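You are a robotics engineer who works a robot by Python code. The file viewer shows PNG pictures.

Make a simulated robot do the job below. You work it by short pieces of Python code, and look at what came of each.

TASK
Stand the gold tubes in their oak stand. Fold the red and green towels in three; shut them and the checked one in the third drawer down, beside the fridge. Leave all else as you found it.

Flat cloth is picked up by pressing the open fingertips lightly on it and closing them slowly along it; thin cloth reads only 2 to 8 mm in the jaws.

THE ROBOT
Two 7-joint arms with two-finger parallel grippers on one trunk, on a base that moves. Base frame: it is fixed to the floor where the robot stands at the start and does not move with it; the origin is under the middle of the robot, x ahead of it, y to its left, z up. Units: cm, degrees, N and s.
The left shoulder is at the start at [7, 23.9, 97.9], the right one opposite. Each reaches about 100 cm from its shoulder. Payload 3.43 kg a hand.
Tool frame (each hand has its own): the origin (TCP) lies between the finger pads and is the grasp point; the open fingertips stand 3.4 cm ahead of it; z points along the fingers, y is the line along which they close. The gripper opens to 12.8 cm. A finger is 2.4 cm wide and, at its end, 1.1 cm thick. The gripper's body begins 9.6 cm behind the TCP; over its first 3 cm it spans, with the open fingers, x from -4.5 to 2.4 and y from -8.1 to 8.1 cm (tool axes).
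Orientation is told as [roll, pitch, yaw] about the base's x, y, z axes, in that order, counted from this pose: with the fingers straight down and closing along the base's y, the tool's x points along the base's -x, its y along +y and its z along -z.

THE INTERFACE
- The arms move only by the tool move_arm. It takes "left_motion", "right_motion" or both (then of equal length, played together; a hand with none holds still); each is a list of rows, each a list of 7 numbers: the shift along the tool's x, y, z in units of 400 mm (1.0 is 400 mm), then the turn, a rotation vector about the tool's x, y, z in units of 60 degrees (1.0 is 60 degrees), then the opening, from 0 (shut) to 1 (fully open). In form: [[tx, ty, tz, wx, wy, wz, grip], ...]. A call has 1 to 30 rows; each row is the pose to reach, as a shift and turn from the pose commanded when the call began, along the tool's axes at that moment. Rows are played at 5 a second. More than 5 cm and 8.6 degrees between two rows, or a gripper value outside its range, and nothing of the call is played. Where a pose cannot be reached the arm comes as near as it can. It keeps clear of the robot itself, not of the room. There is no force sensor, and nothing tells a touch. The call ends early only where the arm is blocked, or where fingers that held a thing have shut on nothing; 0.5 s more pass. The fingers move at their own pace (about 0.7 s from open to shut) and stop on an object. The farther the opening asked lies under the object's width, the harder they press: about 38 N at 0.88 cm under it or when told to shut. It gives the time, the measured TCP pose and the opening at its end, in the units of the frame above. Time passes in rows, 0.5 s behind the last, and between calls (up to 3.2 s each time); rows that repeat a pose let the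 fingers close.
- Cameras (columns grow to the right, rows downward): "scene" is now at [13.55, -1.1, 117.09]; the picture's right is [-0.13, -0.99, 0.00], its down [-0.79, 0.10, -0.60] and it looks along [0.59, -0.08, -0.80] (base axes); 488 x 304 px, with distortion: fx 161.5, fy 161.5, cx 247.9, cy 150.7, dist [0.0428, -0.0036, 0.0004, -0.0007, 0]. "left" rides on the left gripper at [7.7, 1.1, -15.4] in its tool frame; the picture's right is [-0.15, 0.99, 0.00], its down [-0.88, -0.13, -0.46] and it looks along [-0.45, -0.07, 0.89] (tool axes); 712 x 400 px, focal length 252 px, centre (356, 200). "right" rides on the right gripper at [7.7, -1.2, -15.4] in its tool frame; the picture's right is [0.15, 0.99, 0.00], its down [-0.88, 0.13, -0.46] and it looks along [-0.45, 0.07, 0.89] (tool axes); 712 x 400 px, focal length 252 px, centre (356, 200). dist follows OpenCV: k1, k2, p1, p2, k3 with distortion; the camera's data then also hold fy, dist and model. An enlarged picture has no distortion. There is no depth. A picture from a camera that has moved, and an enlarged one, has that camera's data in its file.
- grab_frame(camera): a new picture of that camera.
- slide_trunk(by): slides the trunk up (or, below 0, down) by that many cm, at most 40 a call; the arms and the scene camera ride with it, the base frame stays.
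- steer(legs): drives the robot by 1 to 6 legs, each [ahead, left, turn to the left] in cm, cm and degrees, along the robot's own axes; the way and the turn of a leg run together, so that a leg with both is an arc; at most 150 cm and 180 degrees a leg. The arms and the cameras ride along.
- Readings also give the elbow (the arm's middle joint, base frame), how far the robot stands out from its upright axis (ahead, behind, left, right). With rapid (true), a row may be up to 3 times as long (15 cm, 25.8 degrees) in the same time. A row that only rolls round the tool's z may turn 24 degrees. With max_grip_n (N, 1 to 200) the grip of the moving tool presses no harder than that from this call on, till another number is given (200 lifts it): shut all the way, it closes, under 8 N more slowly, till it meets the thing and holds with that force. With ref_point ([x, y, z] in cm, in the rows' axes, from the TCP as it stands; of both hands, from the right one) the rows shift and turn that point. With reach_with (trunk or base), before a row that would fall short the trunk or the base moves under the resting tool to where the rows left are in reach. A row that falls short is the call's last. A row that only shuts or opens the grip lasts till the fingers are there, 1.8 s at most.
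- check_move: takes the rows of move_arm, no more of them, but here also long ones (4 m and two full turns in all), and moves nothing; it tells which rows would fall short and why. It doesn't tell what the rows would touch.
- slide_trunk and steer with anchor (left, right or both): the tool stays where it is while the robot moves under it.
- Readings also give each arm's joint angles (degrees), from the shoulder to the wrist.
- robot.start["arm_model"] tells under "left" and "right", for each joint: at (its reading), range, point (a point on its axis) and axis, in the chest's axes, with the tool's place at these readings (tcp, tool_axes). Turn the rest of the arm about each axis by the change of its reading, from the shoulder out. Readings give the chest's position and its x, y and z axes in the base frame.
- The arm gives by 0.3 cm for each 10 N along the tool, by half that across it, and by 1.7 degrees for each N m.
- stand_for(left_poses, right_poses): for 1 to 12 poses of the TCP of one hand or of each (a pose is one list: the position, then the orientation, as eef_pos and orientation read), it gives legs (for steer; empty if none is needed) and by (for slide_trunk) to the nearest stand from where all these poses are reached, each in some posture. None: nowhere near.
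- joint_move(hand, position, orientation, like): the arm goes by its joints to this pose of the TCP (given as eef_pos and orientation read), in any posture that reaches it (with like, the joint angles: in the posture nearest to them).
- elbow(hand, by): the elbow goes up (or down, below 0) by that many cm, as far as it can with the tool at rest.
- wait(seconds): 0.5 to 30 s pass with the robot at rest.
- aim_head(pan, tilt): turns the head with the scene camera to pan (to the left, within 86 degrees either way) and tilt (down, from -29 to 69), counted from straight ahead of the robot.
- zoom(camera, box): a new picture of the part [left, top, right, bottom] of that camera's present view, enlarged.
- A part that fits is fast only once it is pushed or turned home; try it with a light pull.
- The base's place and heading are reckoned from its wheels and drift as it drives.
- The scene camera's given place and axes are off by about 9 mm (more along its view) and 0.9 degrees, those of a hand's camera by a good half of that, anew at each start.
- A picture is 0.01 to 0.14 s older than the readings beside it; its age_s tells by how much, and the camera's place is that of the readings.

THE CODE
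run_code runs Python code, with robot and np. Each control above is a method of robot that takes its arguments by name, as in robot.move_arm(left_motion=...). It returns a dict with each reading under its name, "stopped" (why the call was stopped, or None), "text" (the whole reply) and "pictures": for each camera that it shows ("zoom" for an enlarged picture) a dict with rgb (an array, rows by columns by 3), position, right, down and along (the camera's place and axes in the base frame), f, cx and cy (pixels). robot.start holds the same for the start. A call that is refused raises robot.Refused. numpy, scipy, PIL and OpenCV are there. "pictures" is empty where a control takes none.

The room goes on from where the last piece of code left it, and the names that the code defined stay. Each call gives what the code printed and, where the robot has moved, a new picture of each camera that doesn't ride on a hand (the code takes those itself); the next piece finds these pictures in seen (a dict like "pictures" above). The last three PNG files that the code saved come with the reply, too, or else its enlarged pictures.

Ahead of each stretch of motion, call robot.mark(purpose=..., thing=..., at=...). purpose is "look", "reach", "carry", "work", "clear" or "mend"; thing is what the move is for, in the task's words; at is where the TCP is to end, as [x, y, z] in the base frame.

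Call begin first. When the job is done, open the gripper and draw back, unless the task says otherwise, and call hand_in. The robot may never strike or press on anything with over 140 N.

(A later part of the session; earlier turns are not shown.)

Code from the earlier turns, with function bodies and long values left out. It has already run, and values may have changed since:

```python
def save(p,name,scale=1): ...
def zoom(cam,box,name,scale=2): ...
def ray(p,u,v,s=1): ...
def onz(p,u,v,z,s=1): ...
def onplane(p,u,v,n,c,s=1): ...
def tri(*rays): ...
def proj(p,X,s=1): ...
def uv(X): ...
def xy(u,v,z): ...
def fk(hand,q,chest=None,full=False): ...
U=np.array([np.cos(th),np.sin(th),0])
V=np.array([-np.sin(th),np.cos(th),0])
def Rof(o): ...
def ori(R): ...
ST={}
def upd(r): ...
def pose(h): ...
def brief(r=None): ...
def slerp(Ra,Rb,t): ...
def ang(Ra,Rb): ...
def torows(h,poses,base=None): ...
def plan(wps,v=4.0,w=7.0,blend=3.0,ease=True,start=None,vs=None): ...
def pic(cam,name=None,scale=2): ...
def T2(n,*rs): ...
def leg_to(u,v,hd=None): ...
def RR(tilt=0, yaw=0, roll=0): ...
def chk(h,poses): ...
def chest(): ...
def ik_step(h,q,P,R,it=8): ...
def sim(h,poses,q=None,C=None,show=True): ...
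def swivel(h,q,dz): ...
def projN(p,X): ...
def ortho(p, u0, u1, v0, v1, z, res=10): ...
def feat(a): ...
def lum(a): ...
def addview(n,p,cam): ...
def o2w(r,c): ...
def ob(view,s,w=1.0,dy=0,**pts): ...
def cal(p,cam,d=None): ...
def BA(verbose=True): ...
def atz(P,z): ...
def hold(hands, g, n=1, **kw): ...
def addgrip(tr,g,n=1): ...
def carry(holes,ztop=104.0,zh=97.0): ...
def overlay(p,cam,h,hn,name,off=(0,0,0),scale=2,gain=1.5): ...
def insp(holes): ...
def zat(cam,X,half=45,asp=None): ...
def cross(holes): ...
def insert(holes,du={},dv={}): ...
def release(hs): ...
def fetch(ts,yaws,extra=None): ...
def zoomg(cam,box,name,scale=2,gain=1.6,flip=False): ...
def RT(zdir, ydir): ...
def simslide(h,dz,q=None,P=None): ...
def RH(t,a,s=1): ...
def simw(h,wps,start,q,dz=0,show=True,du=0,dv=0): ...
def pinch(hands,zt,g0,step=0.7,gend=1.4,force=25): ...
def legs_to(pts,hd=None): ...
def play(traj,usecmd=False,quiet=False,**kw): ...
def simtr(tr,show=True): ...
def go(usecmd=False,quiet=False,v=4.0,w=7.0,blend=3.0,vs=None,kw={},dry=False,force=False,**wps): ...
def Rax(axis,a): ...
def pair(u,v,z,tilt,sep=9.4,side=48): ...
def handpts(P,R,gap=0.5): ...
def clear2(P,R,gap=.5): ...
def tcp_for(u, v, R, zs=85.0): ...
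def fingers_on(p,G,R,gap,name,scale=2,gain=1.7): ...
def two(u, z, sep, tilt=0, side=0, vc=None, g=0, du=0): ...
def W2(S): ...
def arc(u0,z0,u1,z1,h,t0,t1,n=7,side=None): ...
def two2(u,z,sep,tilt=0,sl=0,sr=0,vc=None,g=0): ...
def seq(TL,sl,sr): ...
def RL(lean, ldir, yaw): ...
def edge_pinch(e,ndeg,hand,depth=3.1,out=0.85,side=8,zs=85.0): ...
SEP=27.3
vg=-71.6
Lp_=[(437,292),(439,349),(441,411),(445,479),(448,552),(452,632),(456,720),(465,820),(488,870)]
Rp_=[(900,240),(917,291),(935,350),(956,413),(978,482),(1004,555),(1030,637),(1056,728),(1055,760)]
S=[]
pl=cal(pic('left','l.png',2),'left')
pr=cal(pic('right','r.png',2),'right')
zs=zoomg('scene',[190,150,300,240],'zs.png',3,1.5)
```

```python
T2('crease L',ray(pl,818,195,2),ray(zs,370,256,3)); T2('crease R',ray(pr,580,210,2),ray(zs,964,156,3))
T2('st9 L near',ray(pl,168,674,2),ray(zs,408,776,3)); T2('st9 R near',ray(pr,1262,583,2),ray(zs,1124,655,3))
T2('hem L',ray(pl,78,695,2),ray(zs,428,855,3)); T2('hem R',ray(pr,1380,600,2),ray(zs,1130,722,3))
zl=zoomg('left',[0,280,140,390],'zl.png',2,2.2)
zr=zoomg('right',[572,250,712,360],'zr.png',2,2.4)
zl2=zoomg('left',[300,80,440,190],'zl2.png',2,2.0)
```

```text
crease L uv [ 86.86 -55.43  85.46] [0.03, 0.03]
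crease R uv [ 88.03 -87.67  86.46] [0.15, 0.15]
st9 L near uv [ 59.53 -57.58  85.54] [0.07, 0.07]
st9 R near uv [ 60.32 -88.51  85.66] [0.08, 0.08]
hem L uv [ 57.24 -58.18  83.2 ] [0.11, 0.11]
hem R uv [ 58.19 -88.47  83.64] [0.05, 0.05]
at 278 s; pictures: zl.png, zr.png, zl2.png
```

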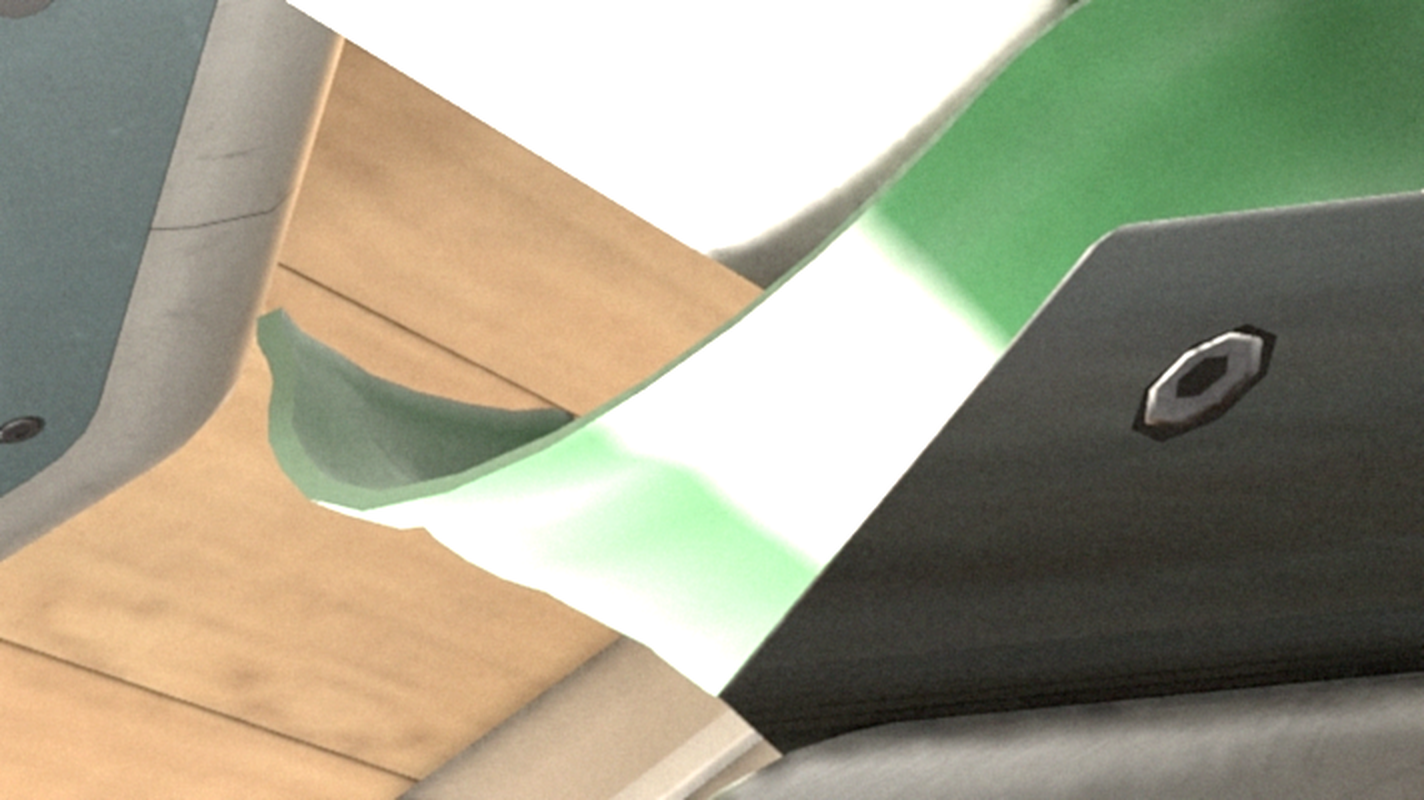

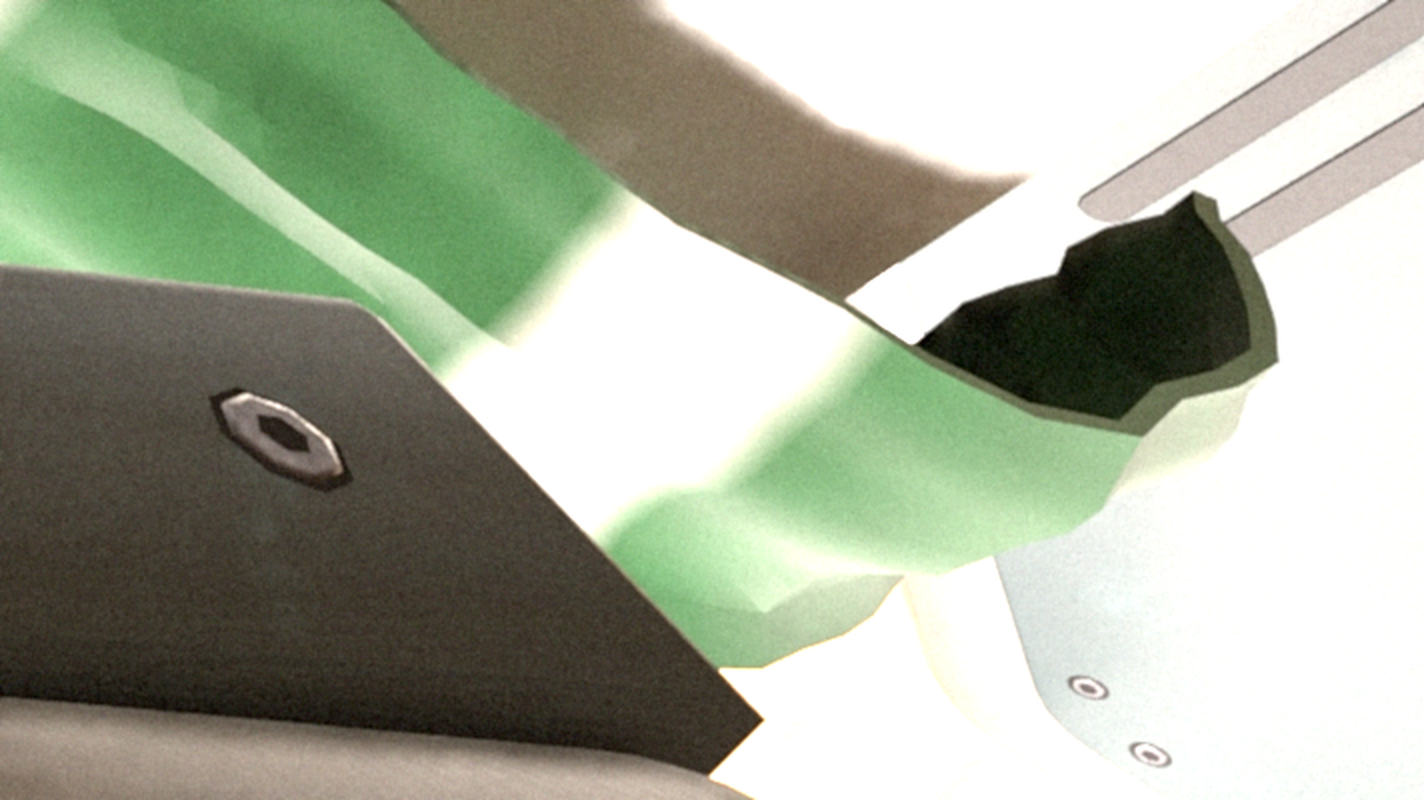

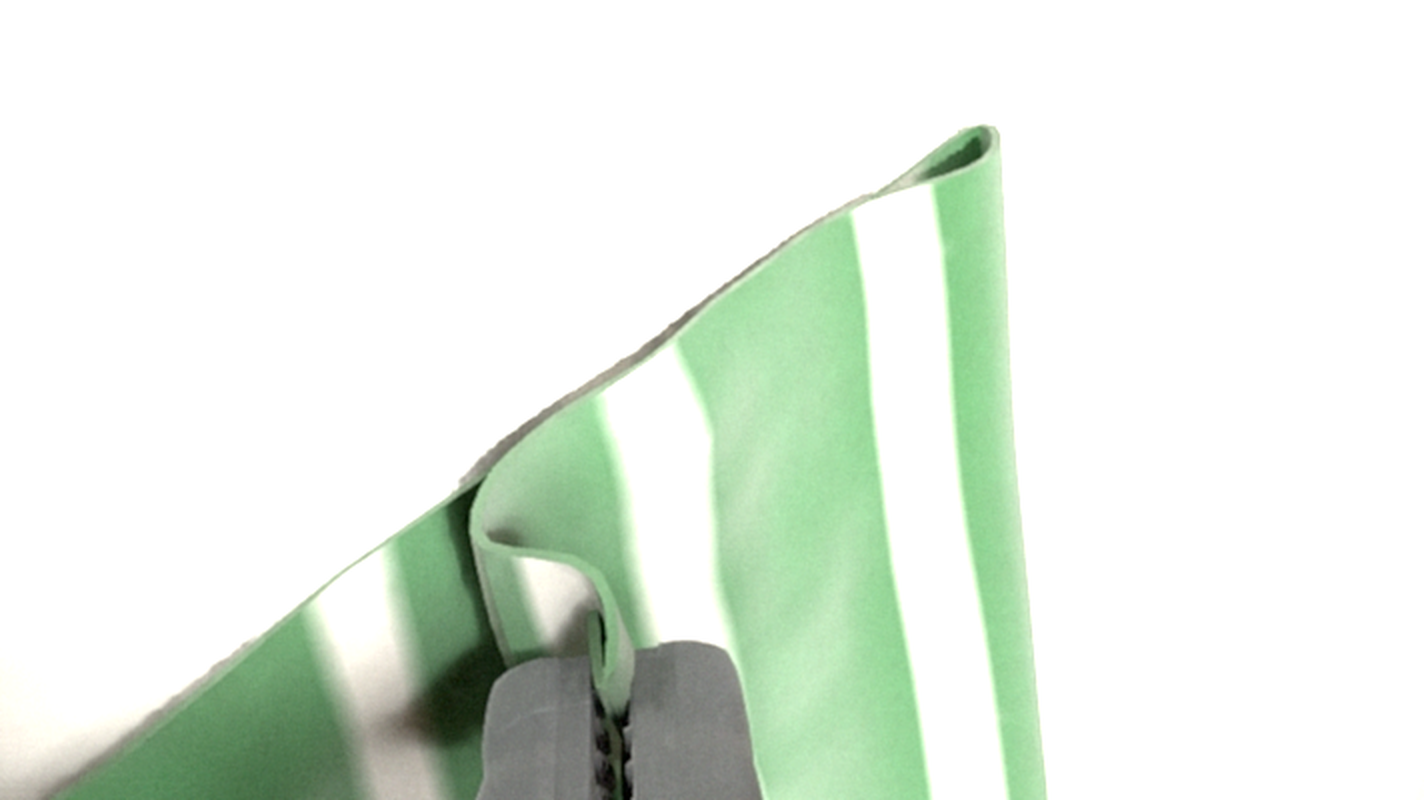

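```python
for n,pt,z in[('3',(790,213),85.5),('2',(719,262),85.4),('6',(640,318),85.15),('7',(538,398),85.15),('8',(393,505),85.0),('bulge',(674,298),86)]: print('L',n,uv(onz(pl,*pt,z,2)).round(1))
for n,pt,z in[('3',(602,217),86),('2',(672,247),85.6),('6',(776,303),85.15),('7',(885,362),85.3),('8',(1045,446),85.2)]: print('R',n,uv(onz(pr,*pt,z,2)).round(1))
for n,pt,z in[('3L',(372,290),85.5),('2L',(376,368),85.4),('3R',(972,183),86),('2R',(996,260),85.6),('6m',(700,412),85.2),('7m',(700,498),85.2),('8m',(700,605),85.2),('9m',(700,722),85.2),('cr m',(670,205),85.7),('3m',(670,232),85.7),('2m',(680,310),85.5)]: print('S',n,uv(onz(zs,*pt,z,3)).round(1))
zr2=zoomg('right',[270,90,410,200],'zr2.png',2,2.2)
```

```text
L 3 [ 84.5 -55.5  85.5]
L 2 [ 79.6 -55.8  85.4]
L 6 [ 75.2 -56.3  85.2]
L 7 [ 70.4 -56.8  85.2]
L 8 [ 65.1 -57.4  85. ]
L bulge [ 76.4 -55.8  86. ]
R 3 [ 86.5 -87.7  86. ]
R 2 [ 81.6 -88.   85.6]
R 6 [ 75.7 -88.   85.2]
R 7 [ 70.7 -88.3  85.3]
R 8 [ 65.5 -88.5  85.2]
S 3L [ 84.6 -55.6  85.5]
S 2L [ 79.9 -55.9  85.4]
S 3R [ 86.6 -87.9  86. ]
S 2R [ 81.7 -88.1  85.6]
S 6m [ 75.2 -71.7  85.2]
S 7m [ 70.6 -71.1  85.2]
S 8m [ 65.4 -70.5  85.2]
S 9m [ 60.2 -69.9  85.2]
S cr m [ 87.7 -71.5  85.7]
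S 3m [ 85.9 -71.3  85.7]
S 2m [ 81.  -71.3  85.5]
at 278 s; pictures: zr2.png
```

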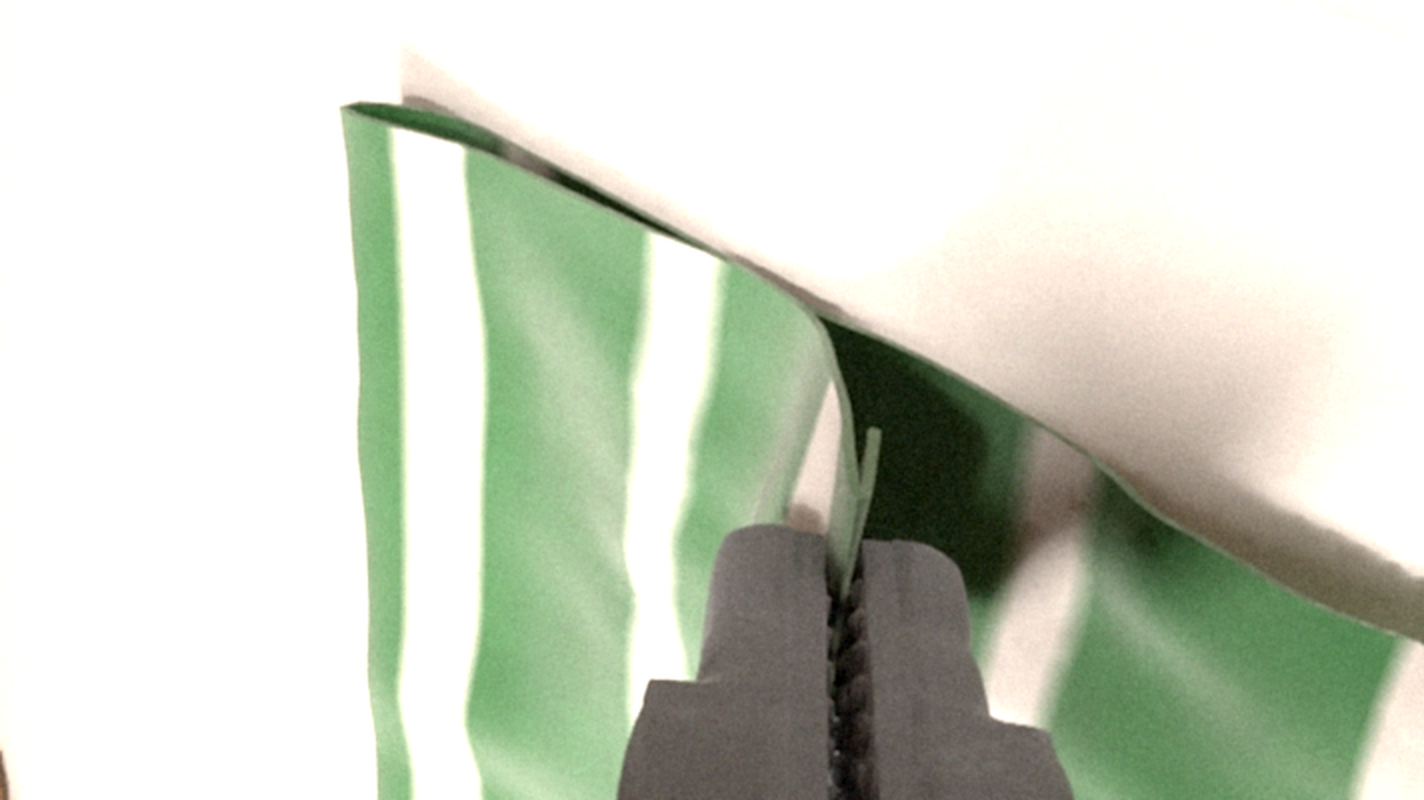

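```python
v2=vg-0.9
def LR(ul,ur,zl_,zr_,tilt,sl=12,sr=12,vc=None,g=0,sep=None):
    sep=SEP if sep is None else sep
    return two2(ul,zl_,sep,tilt,sl,sr,vc,g)[0],two2(ur,zr_,sep,tilt,sl,sr,vc,g)[1]
S=[LR(73.9,75.5,87.4,87.4,47,vc=v2)]
tr=go(**W2(S),v=1.2,usecmd=True,dry=True)
play(addgrip(tr,0.15,1),usecmd=True,quiet=True)
v3=-73.1
A=[LR(70,71.4,87.6,87.6,48,vc=v2,g=.15),LR(62,62,89,89,57,10,7,v3,.25),LR(53.5,53.8,87,87,66,10,2,v3,.36),LR(53,53.5,83.6,83.6,68,10,2,v3,.38)]
robot.mark(purpose='reach',thing='green towel, near edge for the second fold',at=[float(x) for x in LR(58,58,85,85,68,10,2,v3)[1][0]])
go(**W2(A),usecmd=True,vs=[2.5,4,4,2.5],dry=True)
go(**W2(A),usecmd=True,vs=[2.5,4,4,2.5])
zl=zoomg('left',[300,50,500,235],'zl.png',2,1.8)
zr=zoomg('right',[230,60,430,245],'zr.png',2,1.8)
zs=zoomg('scene',[195,155,300,240],'zs.png',3,1.5)
```

```text
sim left min [ 43.  38. -90. 117.  -4. -70.  -1.] max [ 46.  38. -89. 120.   1. -67.   1.] elb min [ 49. -21. 111.] max [ 50. -20. 112.] err 0.0 
sim right min [ 37.  48. -80. 118.  -1. -58.  -8.] max [ 39.  49. -80. 120.   3. -58.  -6.] elb min [  44. -122.  113.] max [  45. -122.  114.] err 0.0 
sim left min [  17.   34. -106.  119.  -60.  -90.    1.] max [ 42.  39. -90. 131.  -5. -71.  12.] elb min [ 35. -23. 101.] max [ 49. -20. 111.] err 0.0 
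sim right min [  4.  45. -89. 121. -64. -83.  -6.] max [ 36.  51. -80. 134.  -2. -59.  11.] elb min [  27. -123.  104.] max [  43. -120.  113.] err 0.0 
t 282.1 stopped None base [10.56, -69.42, -6.2] out [37.0, 30.0, 53.0, 59.0] chest z 137.13
  left uv [ 49.87 -58.85  84.93] ori [68.4, -3.8, -105.2] gap 4.94 q [17.9, 34.3, -106.8, 119.4, -60.4, -89.0, 12.2] elb [ 35.1  -22.51 101.5 ]
  right uv [ 50.35 -86.85  84.96] ori [-68.2, -0.6, 86.1] gap 4.94 q [5.2, 44.6, -90.2, 121.6, -64.2, -82.2, 11.6] elb [  27.45 -119.71  104.5 ]
at 282 s; pictures: scene, zl.png, zr.png, zs.png
```

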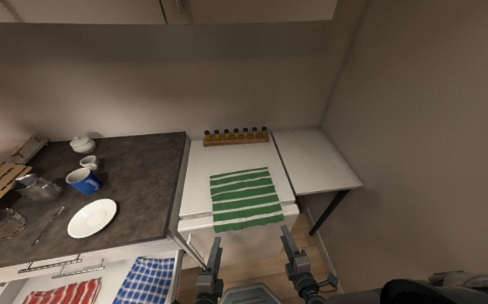

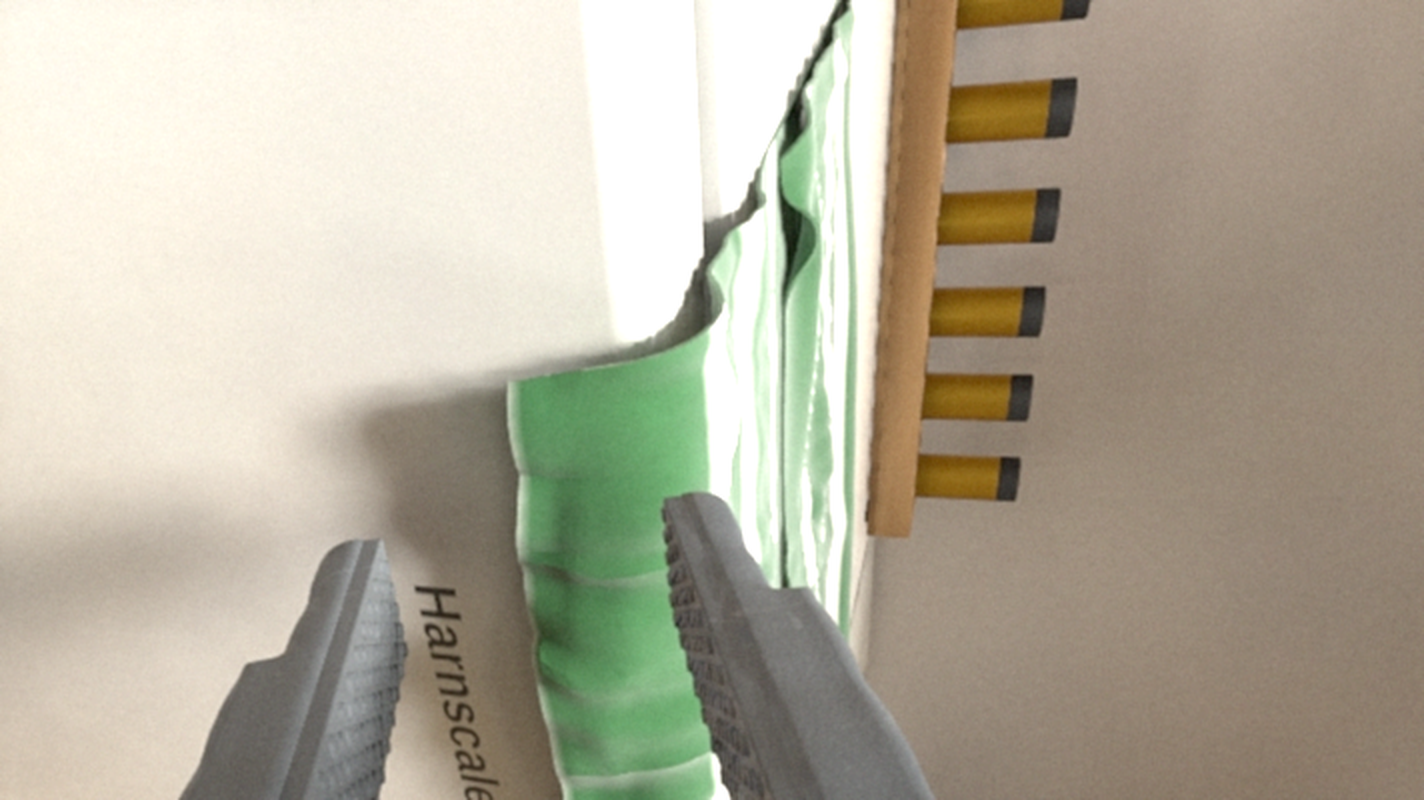

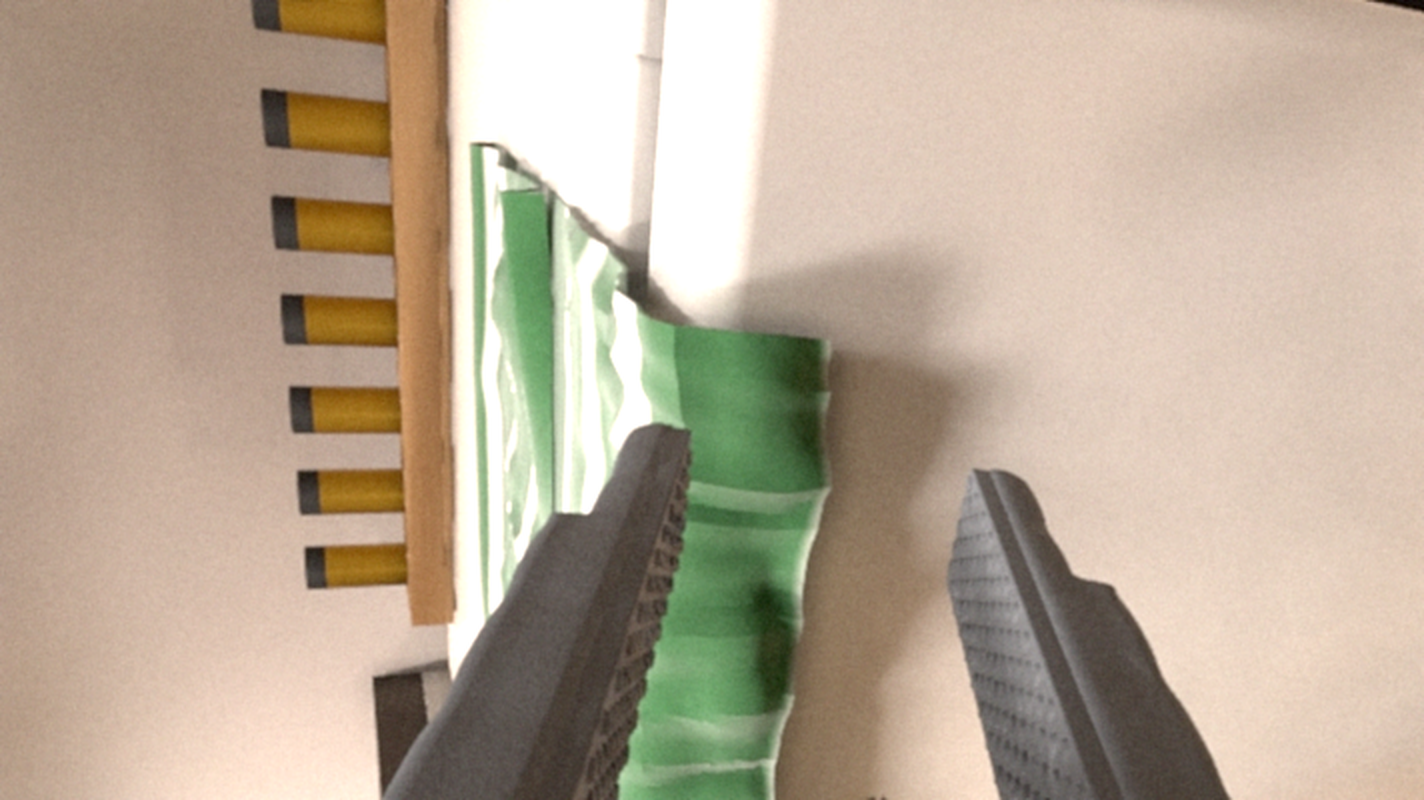

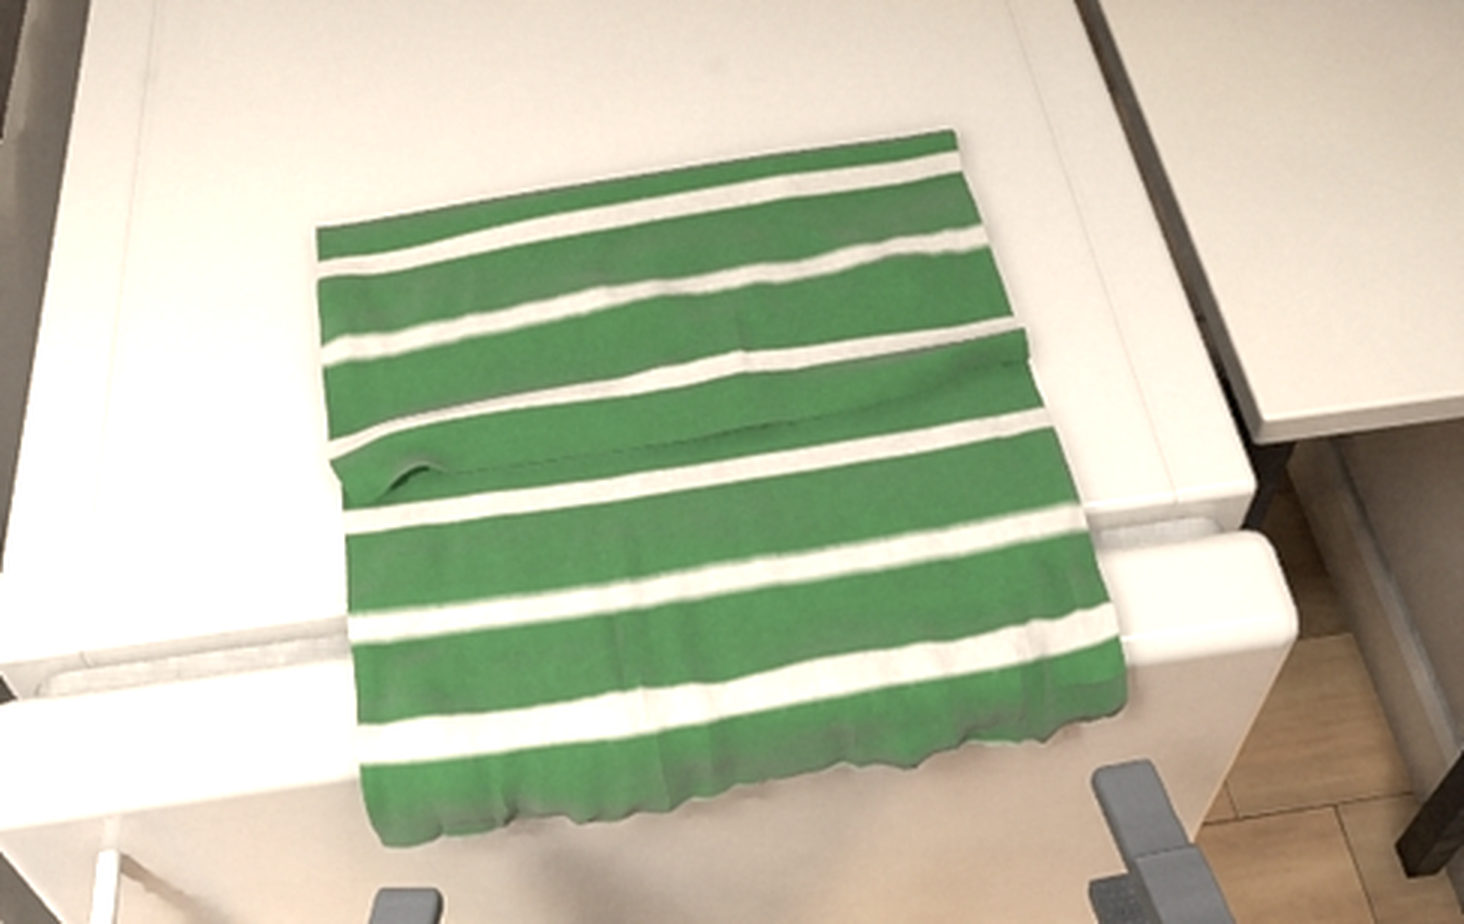

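```python
T2('hem end L',ray(zl,509,382,2),ray(pl,76,648,2)); T2('hem end R',ray(zr,830,341,2),ray(pr,1361,556,2))
T2('st9 near L',ray(zl,704,335,2),ray(pl,168,674,2)); T2('st9 near R',ray(zr,645,315,2),ray(pr,1262,583,2))
T2('bend L',ray(zl,620,362,2),ray(pl,88,697,2)); T2('bend R',ray(zr,760,334,2),ray(pr,1382,600,2))
for pt in[(518,500),(530,620),(560,780)]: print('L end',uv(onplane(zl,*pt,xy(57.8,0,0),U,2)).round(1) if False else '')
for n,pt,z in[('crL',(316,228),85.6),('crR',(954,129),86.3),('hemL',(352,503),85.3),('hem m',(700,441),85.3),('hemR',(1028,360),85.3)]: print(n,uv(onz(zs,*pt,z,3)).round(1))
```

```text
hem end L uv [ 57.53 -57.8   81.81] [0.12, 0.12]
hem end R uv [ 58.41 -88.32  81.8 ] [0.04, 0.04]
st9 near L uv [ 59.49 -57.5   85.52] [0.03, 0.03]
st9 near R uv [ 60.28 -88.27  85.46] [0.05, 0.05]
bend L uv [ 57.93 -57.55  84.21] [0.19, 0.19]
bend R uv [ 58.19 -88.47  83.55] [0.06, 0.06]
L end 
L end 
L end 
crL [ 86.  -55.2  85.6]
crR [ 87.  -87.7  86.3]
hemL [ 71.  -57.1  85.3]
hem m [ 71.8 -72.6  85.3]
hemR [ 73.8 -88.3  85.3]
at 282 s; pictures: none, as the robot has not moved
```

```python
def low(ul,zl_,ur,zr_,gap,tilt=68,sep=26.6,vc=v3):
    # lower pad's tip at (u,z)
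    c,s=np.cos(np.radians(tilt))*gap/2,np.sin(np.radians(tilt))*gap/2
    return LR(ul+c,ur+c,zl_+s,zr_+s,tilt,8,2,vc,gap/12.8,sep)
S=[low(55,80.8,55.5,81.0,6),low(59.1,80.7,59.35,81.0,6),low(59.0,81.9,59.3,82.1,5.6),low(58.2,83.6,58.7,83.6,4.4),low(57.4,84.8,58.1,84.7,3.2)]
tr=go(**W2(S),usecmd=True,vs=[1.6,1.4,.8,.9,.9],blend=.4,dry=True)
play(tr,usecmd=True)
zl=zoomg('left',[290,110,470,230],'zl.png',2,1.8)
zr=zoomg('right',[260,110,440,230],'zr.png',2,1.8)
zs=zoomg('scene',[195,190,300,245],'zs.png',3,1.5)
```

```text
sim left min [  18.   33. -106.  117.  -59.  -89.    8.] max [  24.   34. -102.  122.  -52.  -86.   12.] elb min [ 35. -24. 101.] max [ 39. -23. 102.] err 0.0 
sim right min [  6.  44. -90. 120. -63. -82.   7.] max [ 12.  45. -87. 124. -55. -78.  12.] elb min [  28. -120.  104.] max [  31. -119.  105.] err 0.0 
t 285.0 stopped None base [10.56, -69.42, -6.2] out [42.0, 30.0, 52.0, 59.0] chest z 137.11
  left uv [ 54.88 -59.28  87.63] ori [68.3, -3.1, -103.2] gap 3.14 q [21.6, 33.6, -102.3, 122.4, -53.9, -89.3, 7.7] elb [ 37.67 -23.05 102.1 ]
  right uv [ 55.53 -86.49  87.59] ori [-67.9, -0.7, 86.0] gap 3.24 q [10.1, 44.9, -87.0, 125.1, -56.6, -80.6, 6.9] elb [  30.39 -119.91  105.  ]
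at 285 s; pictures: scene, zl.png, zr.png, zs.png
```

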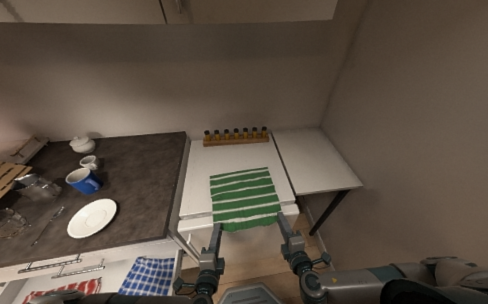

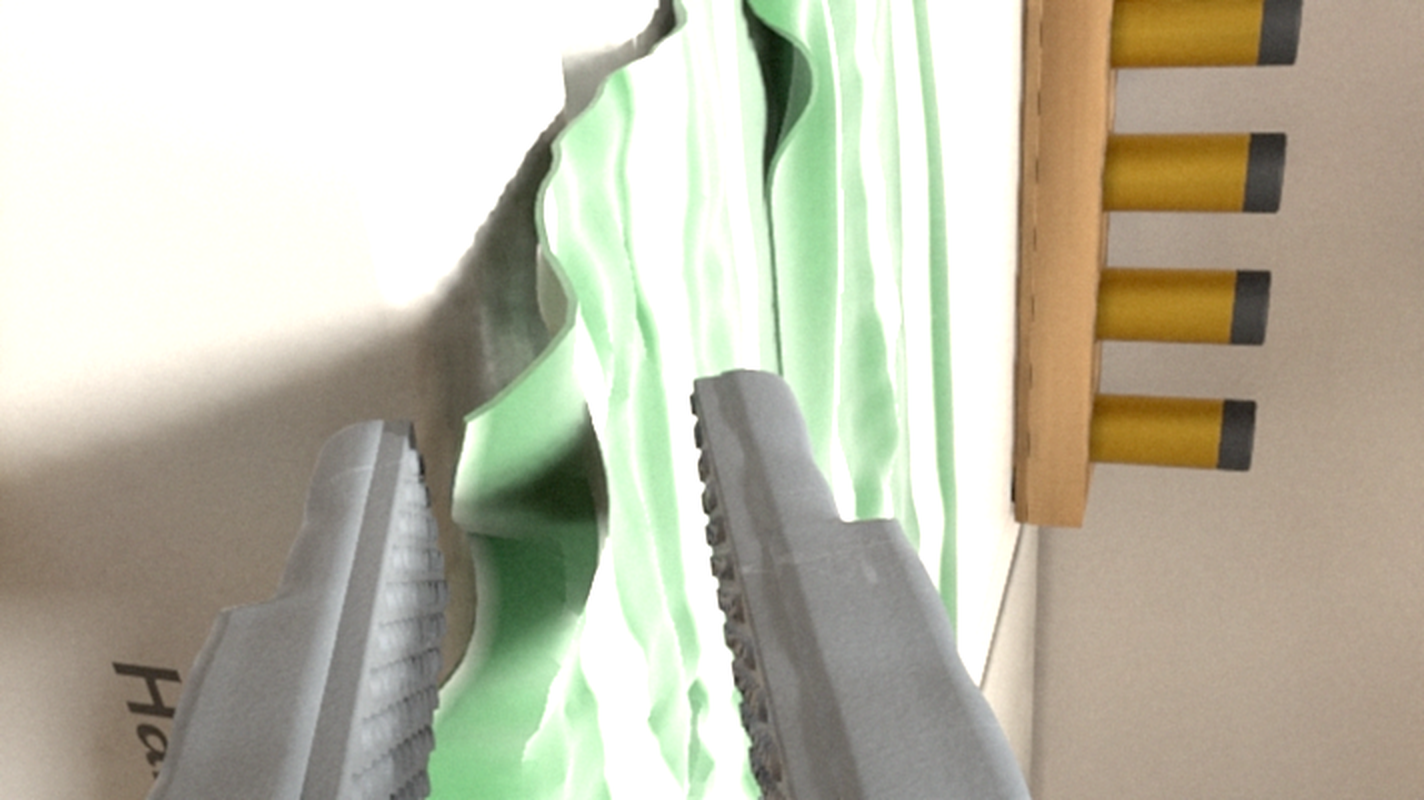

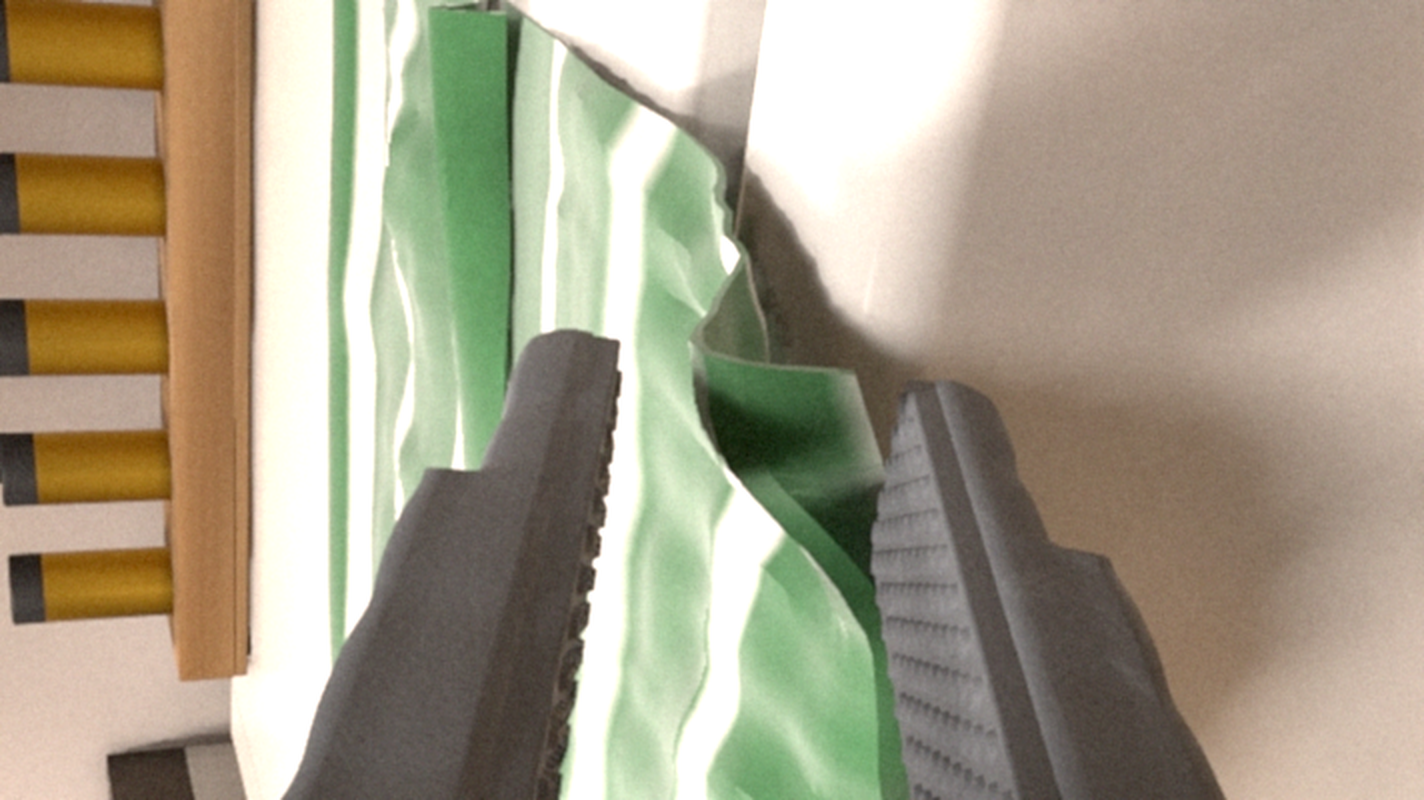

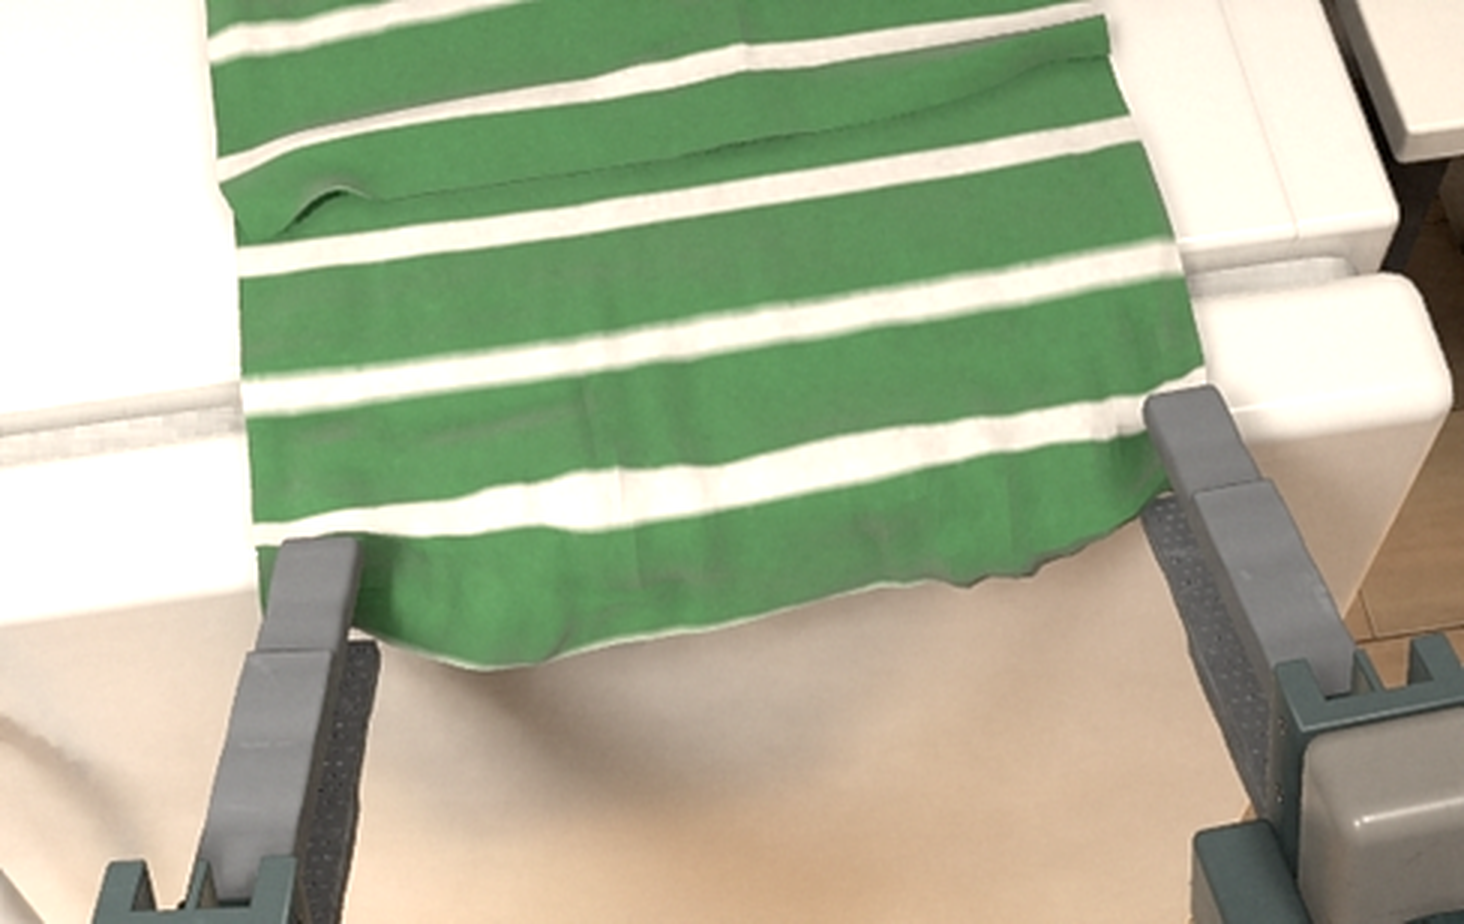

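```python
zsl=zoomg('scene',[207,216,232,236],'zs.png',3,1.5)
zsr=zoomg('scene',[266,206,291,226],'zs2.png',3,1.5)
zl2=zoomg('left',[320,140,400,200],'zl.png',2,1.5)
```

```text
at 285 s; pictures: zs.png, zs2.png, zl.png
```

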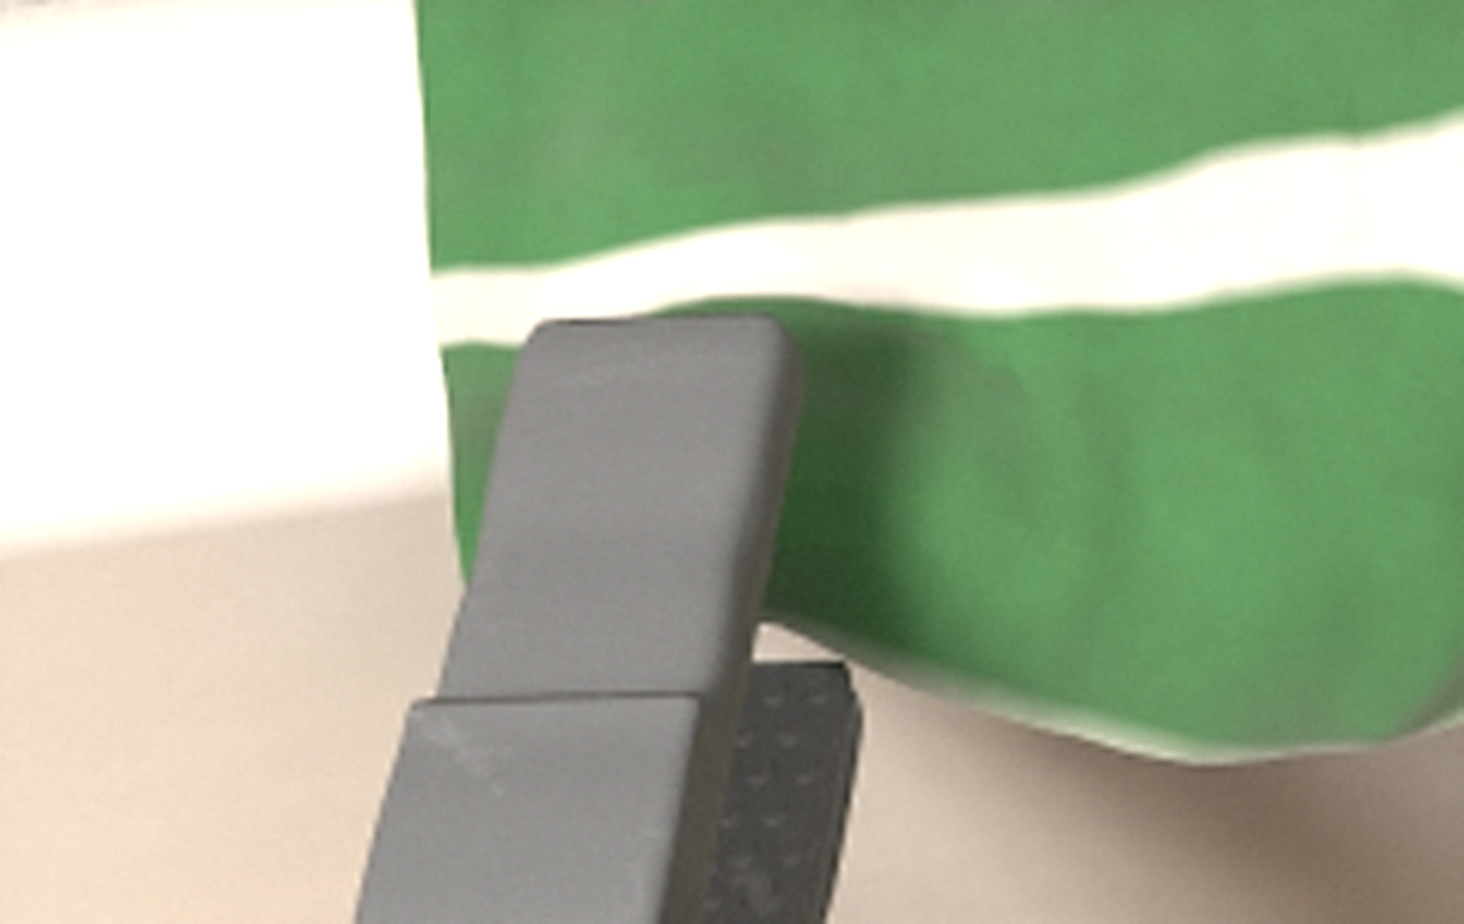

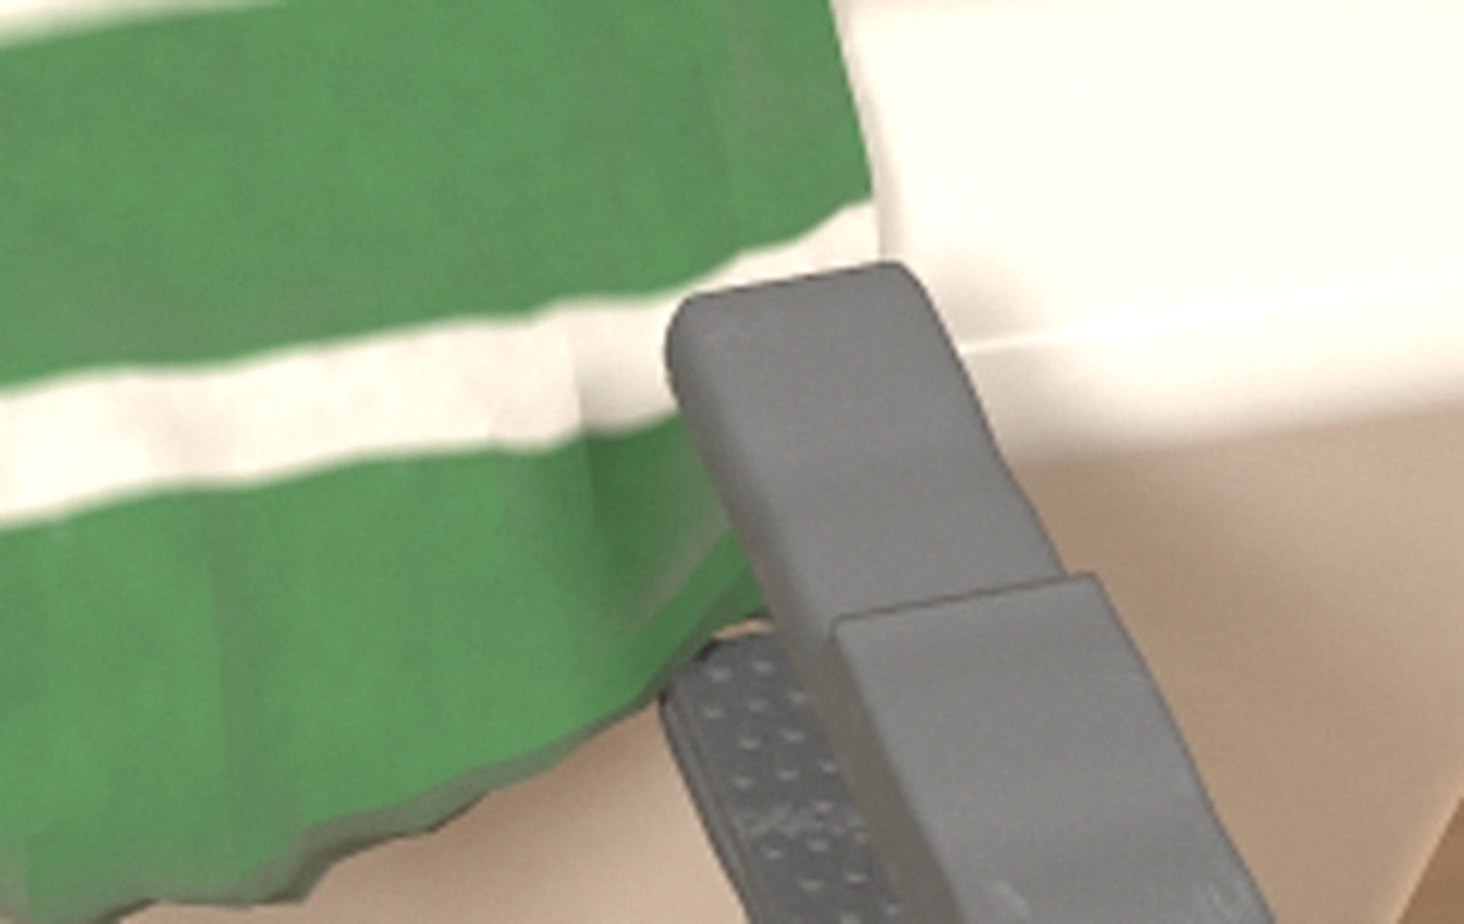

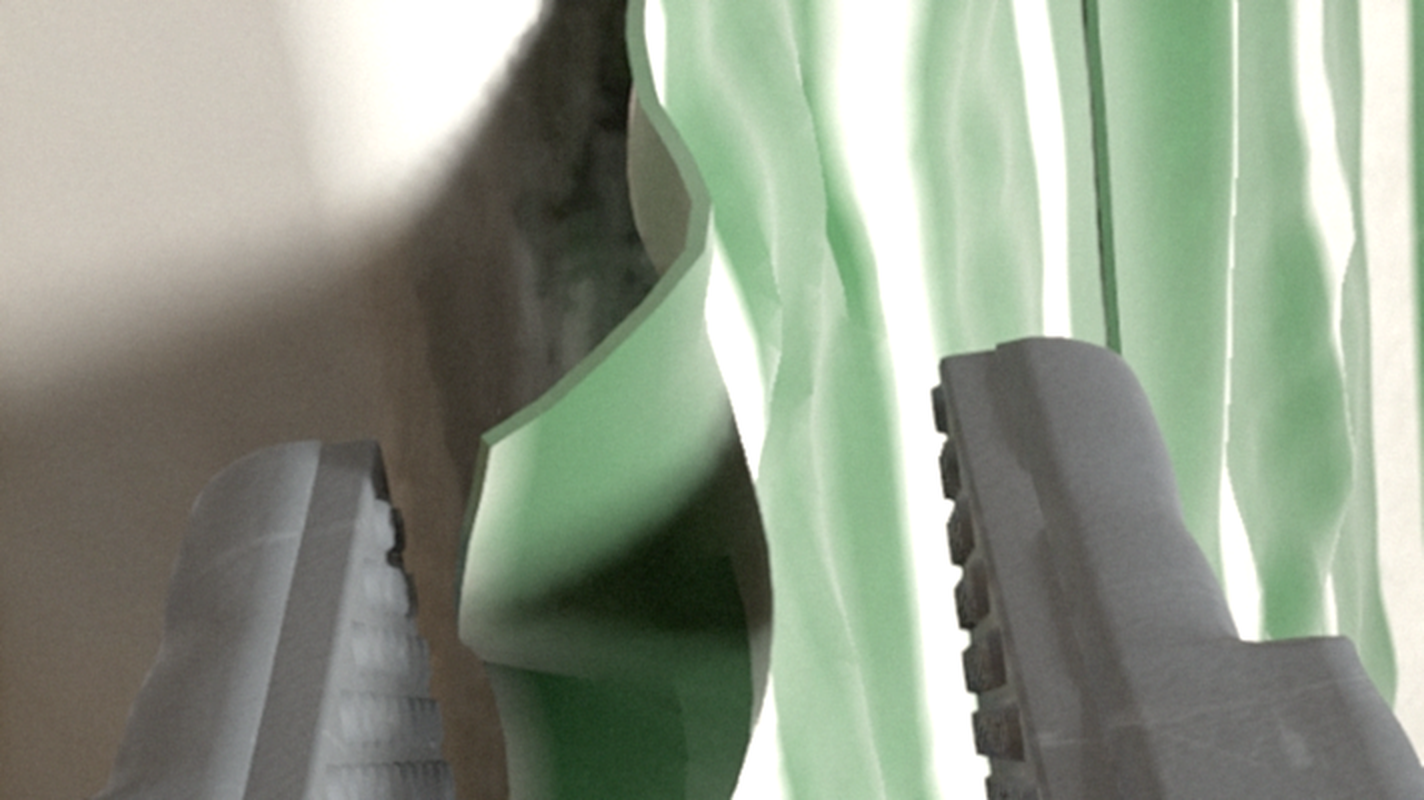

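```python
def match(pa,pt,sa,pb,poly,sb):
    o,d=ray(pa,*pt,sa); best=None
    poly=np.array(poly,float)
    for a,b in zip(poly,poly[1:]):
        for t in np.linspace(0,1,30):
            q=a+(b-a)*t; o2,d2=ray(pb,*q,sb); n=np.cross(d,d2); dist=abs((o2-o)@n)/np.linalg.norm(n)
            if best is None or dist<best[0]:
                s=np.linalg.lstsq(np.c_[d,-d2],o2-o,rcond=None)[0]; best=(dist,uv(o+d*s[0]),q)
    return round(best[0],2),best[1].round(2),best[2].round()
hemL=[(466,417),(455,500),(453,520),(468,535),(474,600),(470,650),(440,690),(400,760)]
for pt in[(765,620),(850,655),(1000,715),(1200,763)]: print('L',match(zsl,pt,3,zl,hemL,2))
sideL=[(545,250),(575,305),(550,350),(510,390),(466,417)]
for pt in[(440,345),(452,480),(462,575)]: print('Lside',match(zsl,pt,3,zl,sideL,2))
hemR=[(853,371),(868,420),(885,465),(890,520),(885,600),(890,700)]
for pt in[(765,612),(700,650),(620,720)]: print('R',match(zsr,pt,3,zr,hemR,2))
print('R corner on v=-88.3',uv(onplane(zr,853,371,V,-88.3,2)).round(2),'apex',uv(onplane(zr,695,345,V,-88.3,2)).round(2),'st9',uv(onplane(zr,738,250,V,-88.3,2)).round(2))
print('L corner on v=-57.6',uv(onplane(zl,466,417,V,-57.6,2)).round(2),'apex',uv(onplane(zl,575,305,V,-57.6,2)).round(2))
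for h in('left','right'):
    P,R=pose(h); g=ST[h+'_finger_gap']
    print(h,[uv(P+R@[x,y,3.4]).round(2) for x in(-1.2,1.2) for y in(-g/2,g/2)])
```

```text
L (np.float64(0.01), array([ 57.64, -60.33,  85.05]), array([468., 539.]))
L (np.float64(0.01), array([ 57.19, -61.11,  85.16]), array([473., 612.]))
L (np.float64(0.0), array([ 56.7 , -62.38,  84.51]), array([429., 709.]))
L (np.float64(0.79), array([ 56.4 , -64.09,  83.45]), array([400., 760.]))
Lside (np.float64(0.24), array([ 60.32, -57.46,  85.61]), array([545., 250.]))
Lside (np.float64(0.0), array([ 58.77, -57.7 ,  86.41]), array([573., 308.]))
Lside (np.float64(0.0), array([ 57.92, -57.8 ,  86.42]), array([550., 350.]))
R (np.float64(0.01), array([ 58.31, -86.4 ,  84.68]), array([880., 453.]))
R (np.float64(0.01), array([ 58.1 , -85.72,  84.52]), array([889., 509.]))
R (np.float64(0.01), array([ 57.52, -84.76,  84.66]), array([885., 600.]))
R corner on v=-88.3 [ 56.38 -88.3   86.32] apex [ 57.11 -88.3   87.83] st9 [ 60.15 -88.3   86.14]
L corner on v=-57.6 [ 56.03 -57.6   86.2 ] apex [ 58.64 -57.6   86.49]
left [array([ 57.27, -60.94,  84.98]), array([ 58.44, -60.94,  87.9 ]), array([ 57.58, -58.57,  84.85]), array([ 58.75, -58.56,  87.77])]
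right [array([ 59.25, -85.17,  87.83]), array([ 58.03, -85.17,  84.82]), array([ 59.33, -87.57,  87.8 ]), array([ 58.11, -87.57,  84.8 ])]
at 285 s; pictures: none, as the robot has not moved
```

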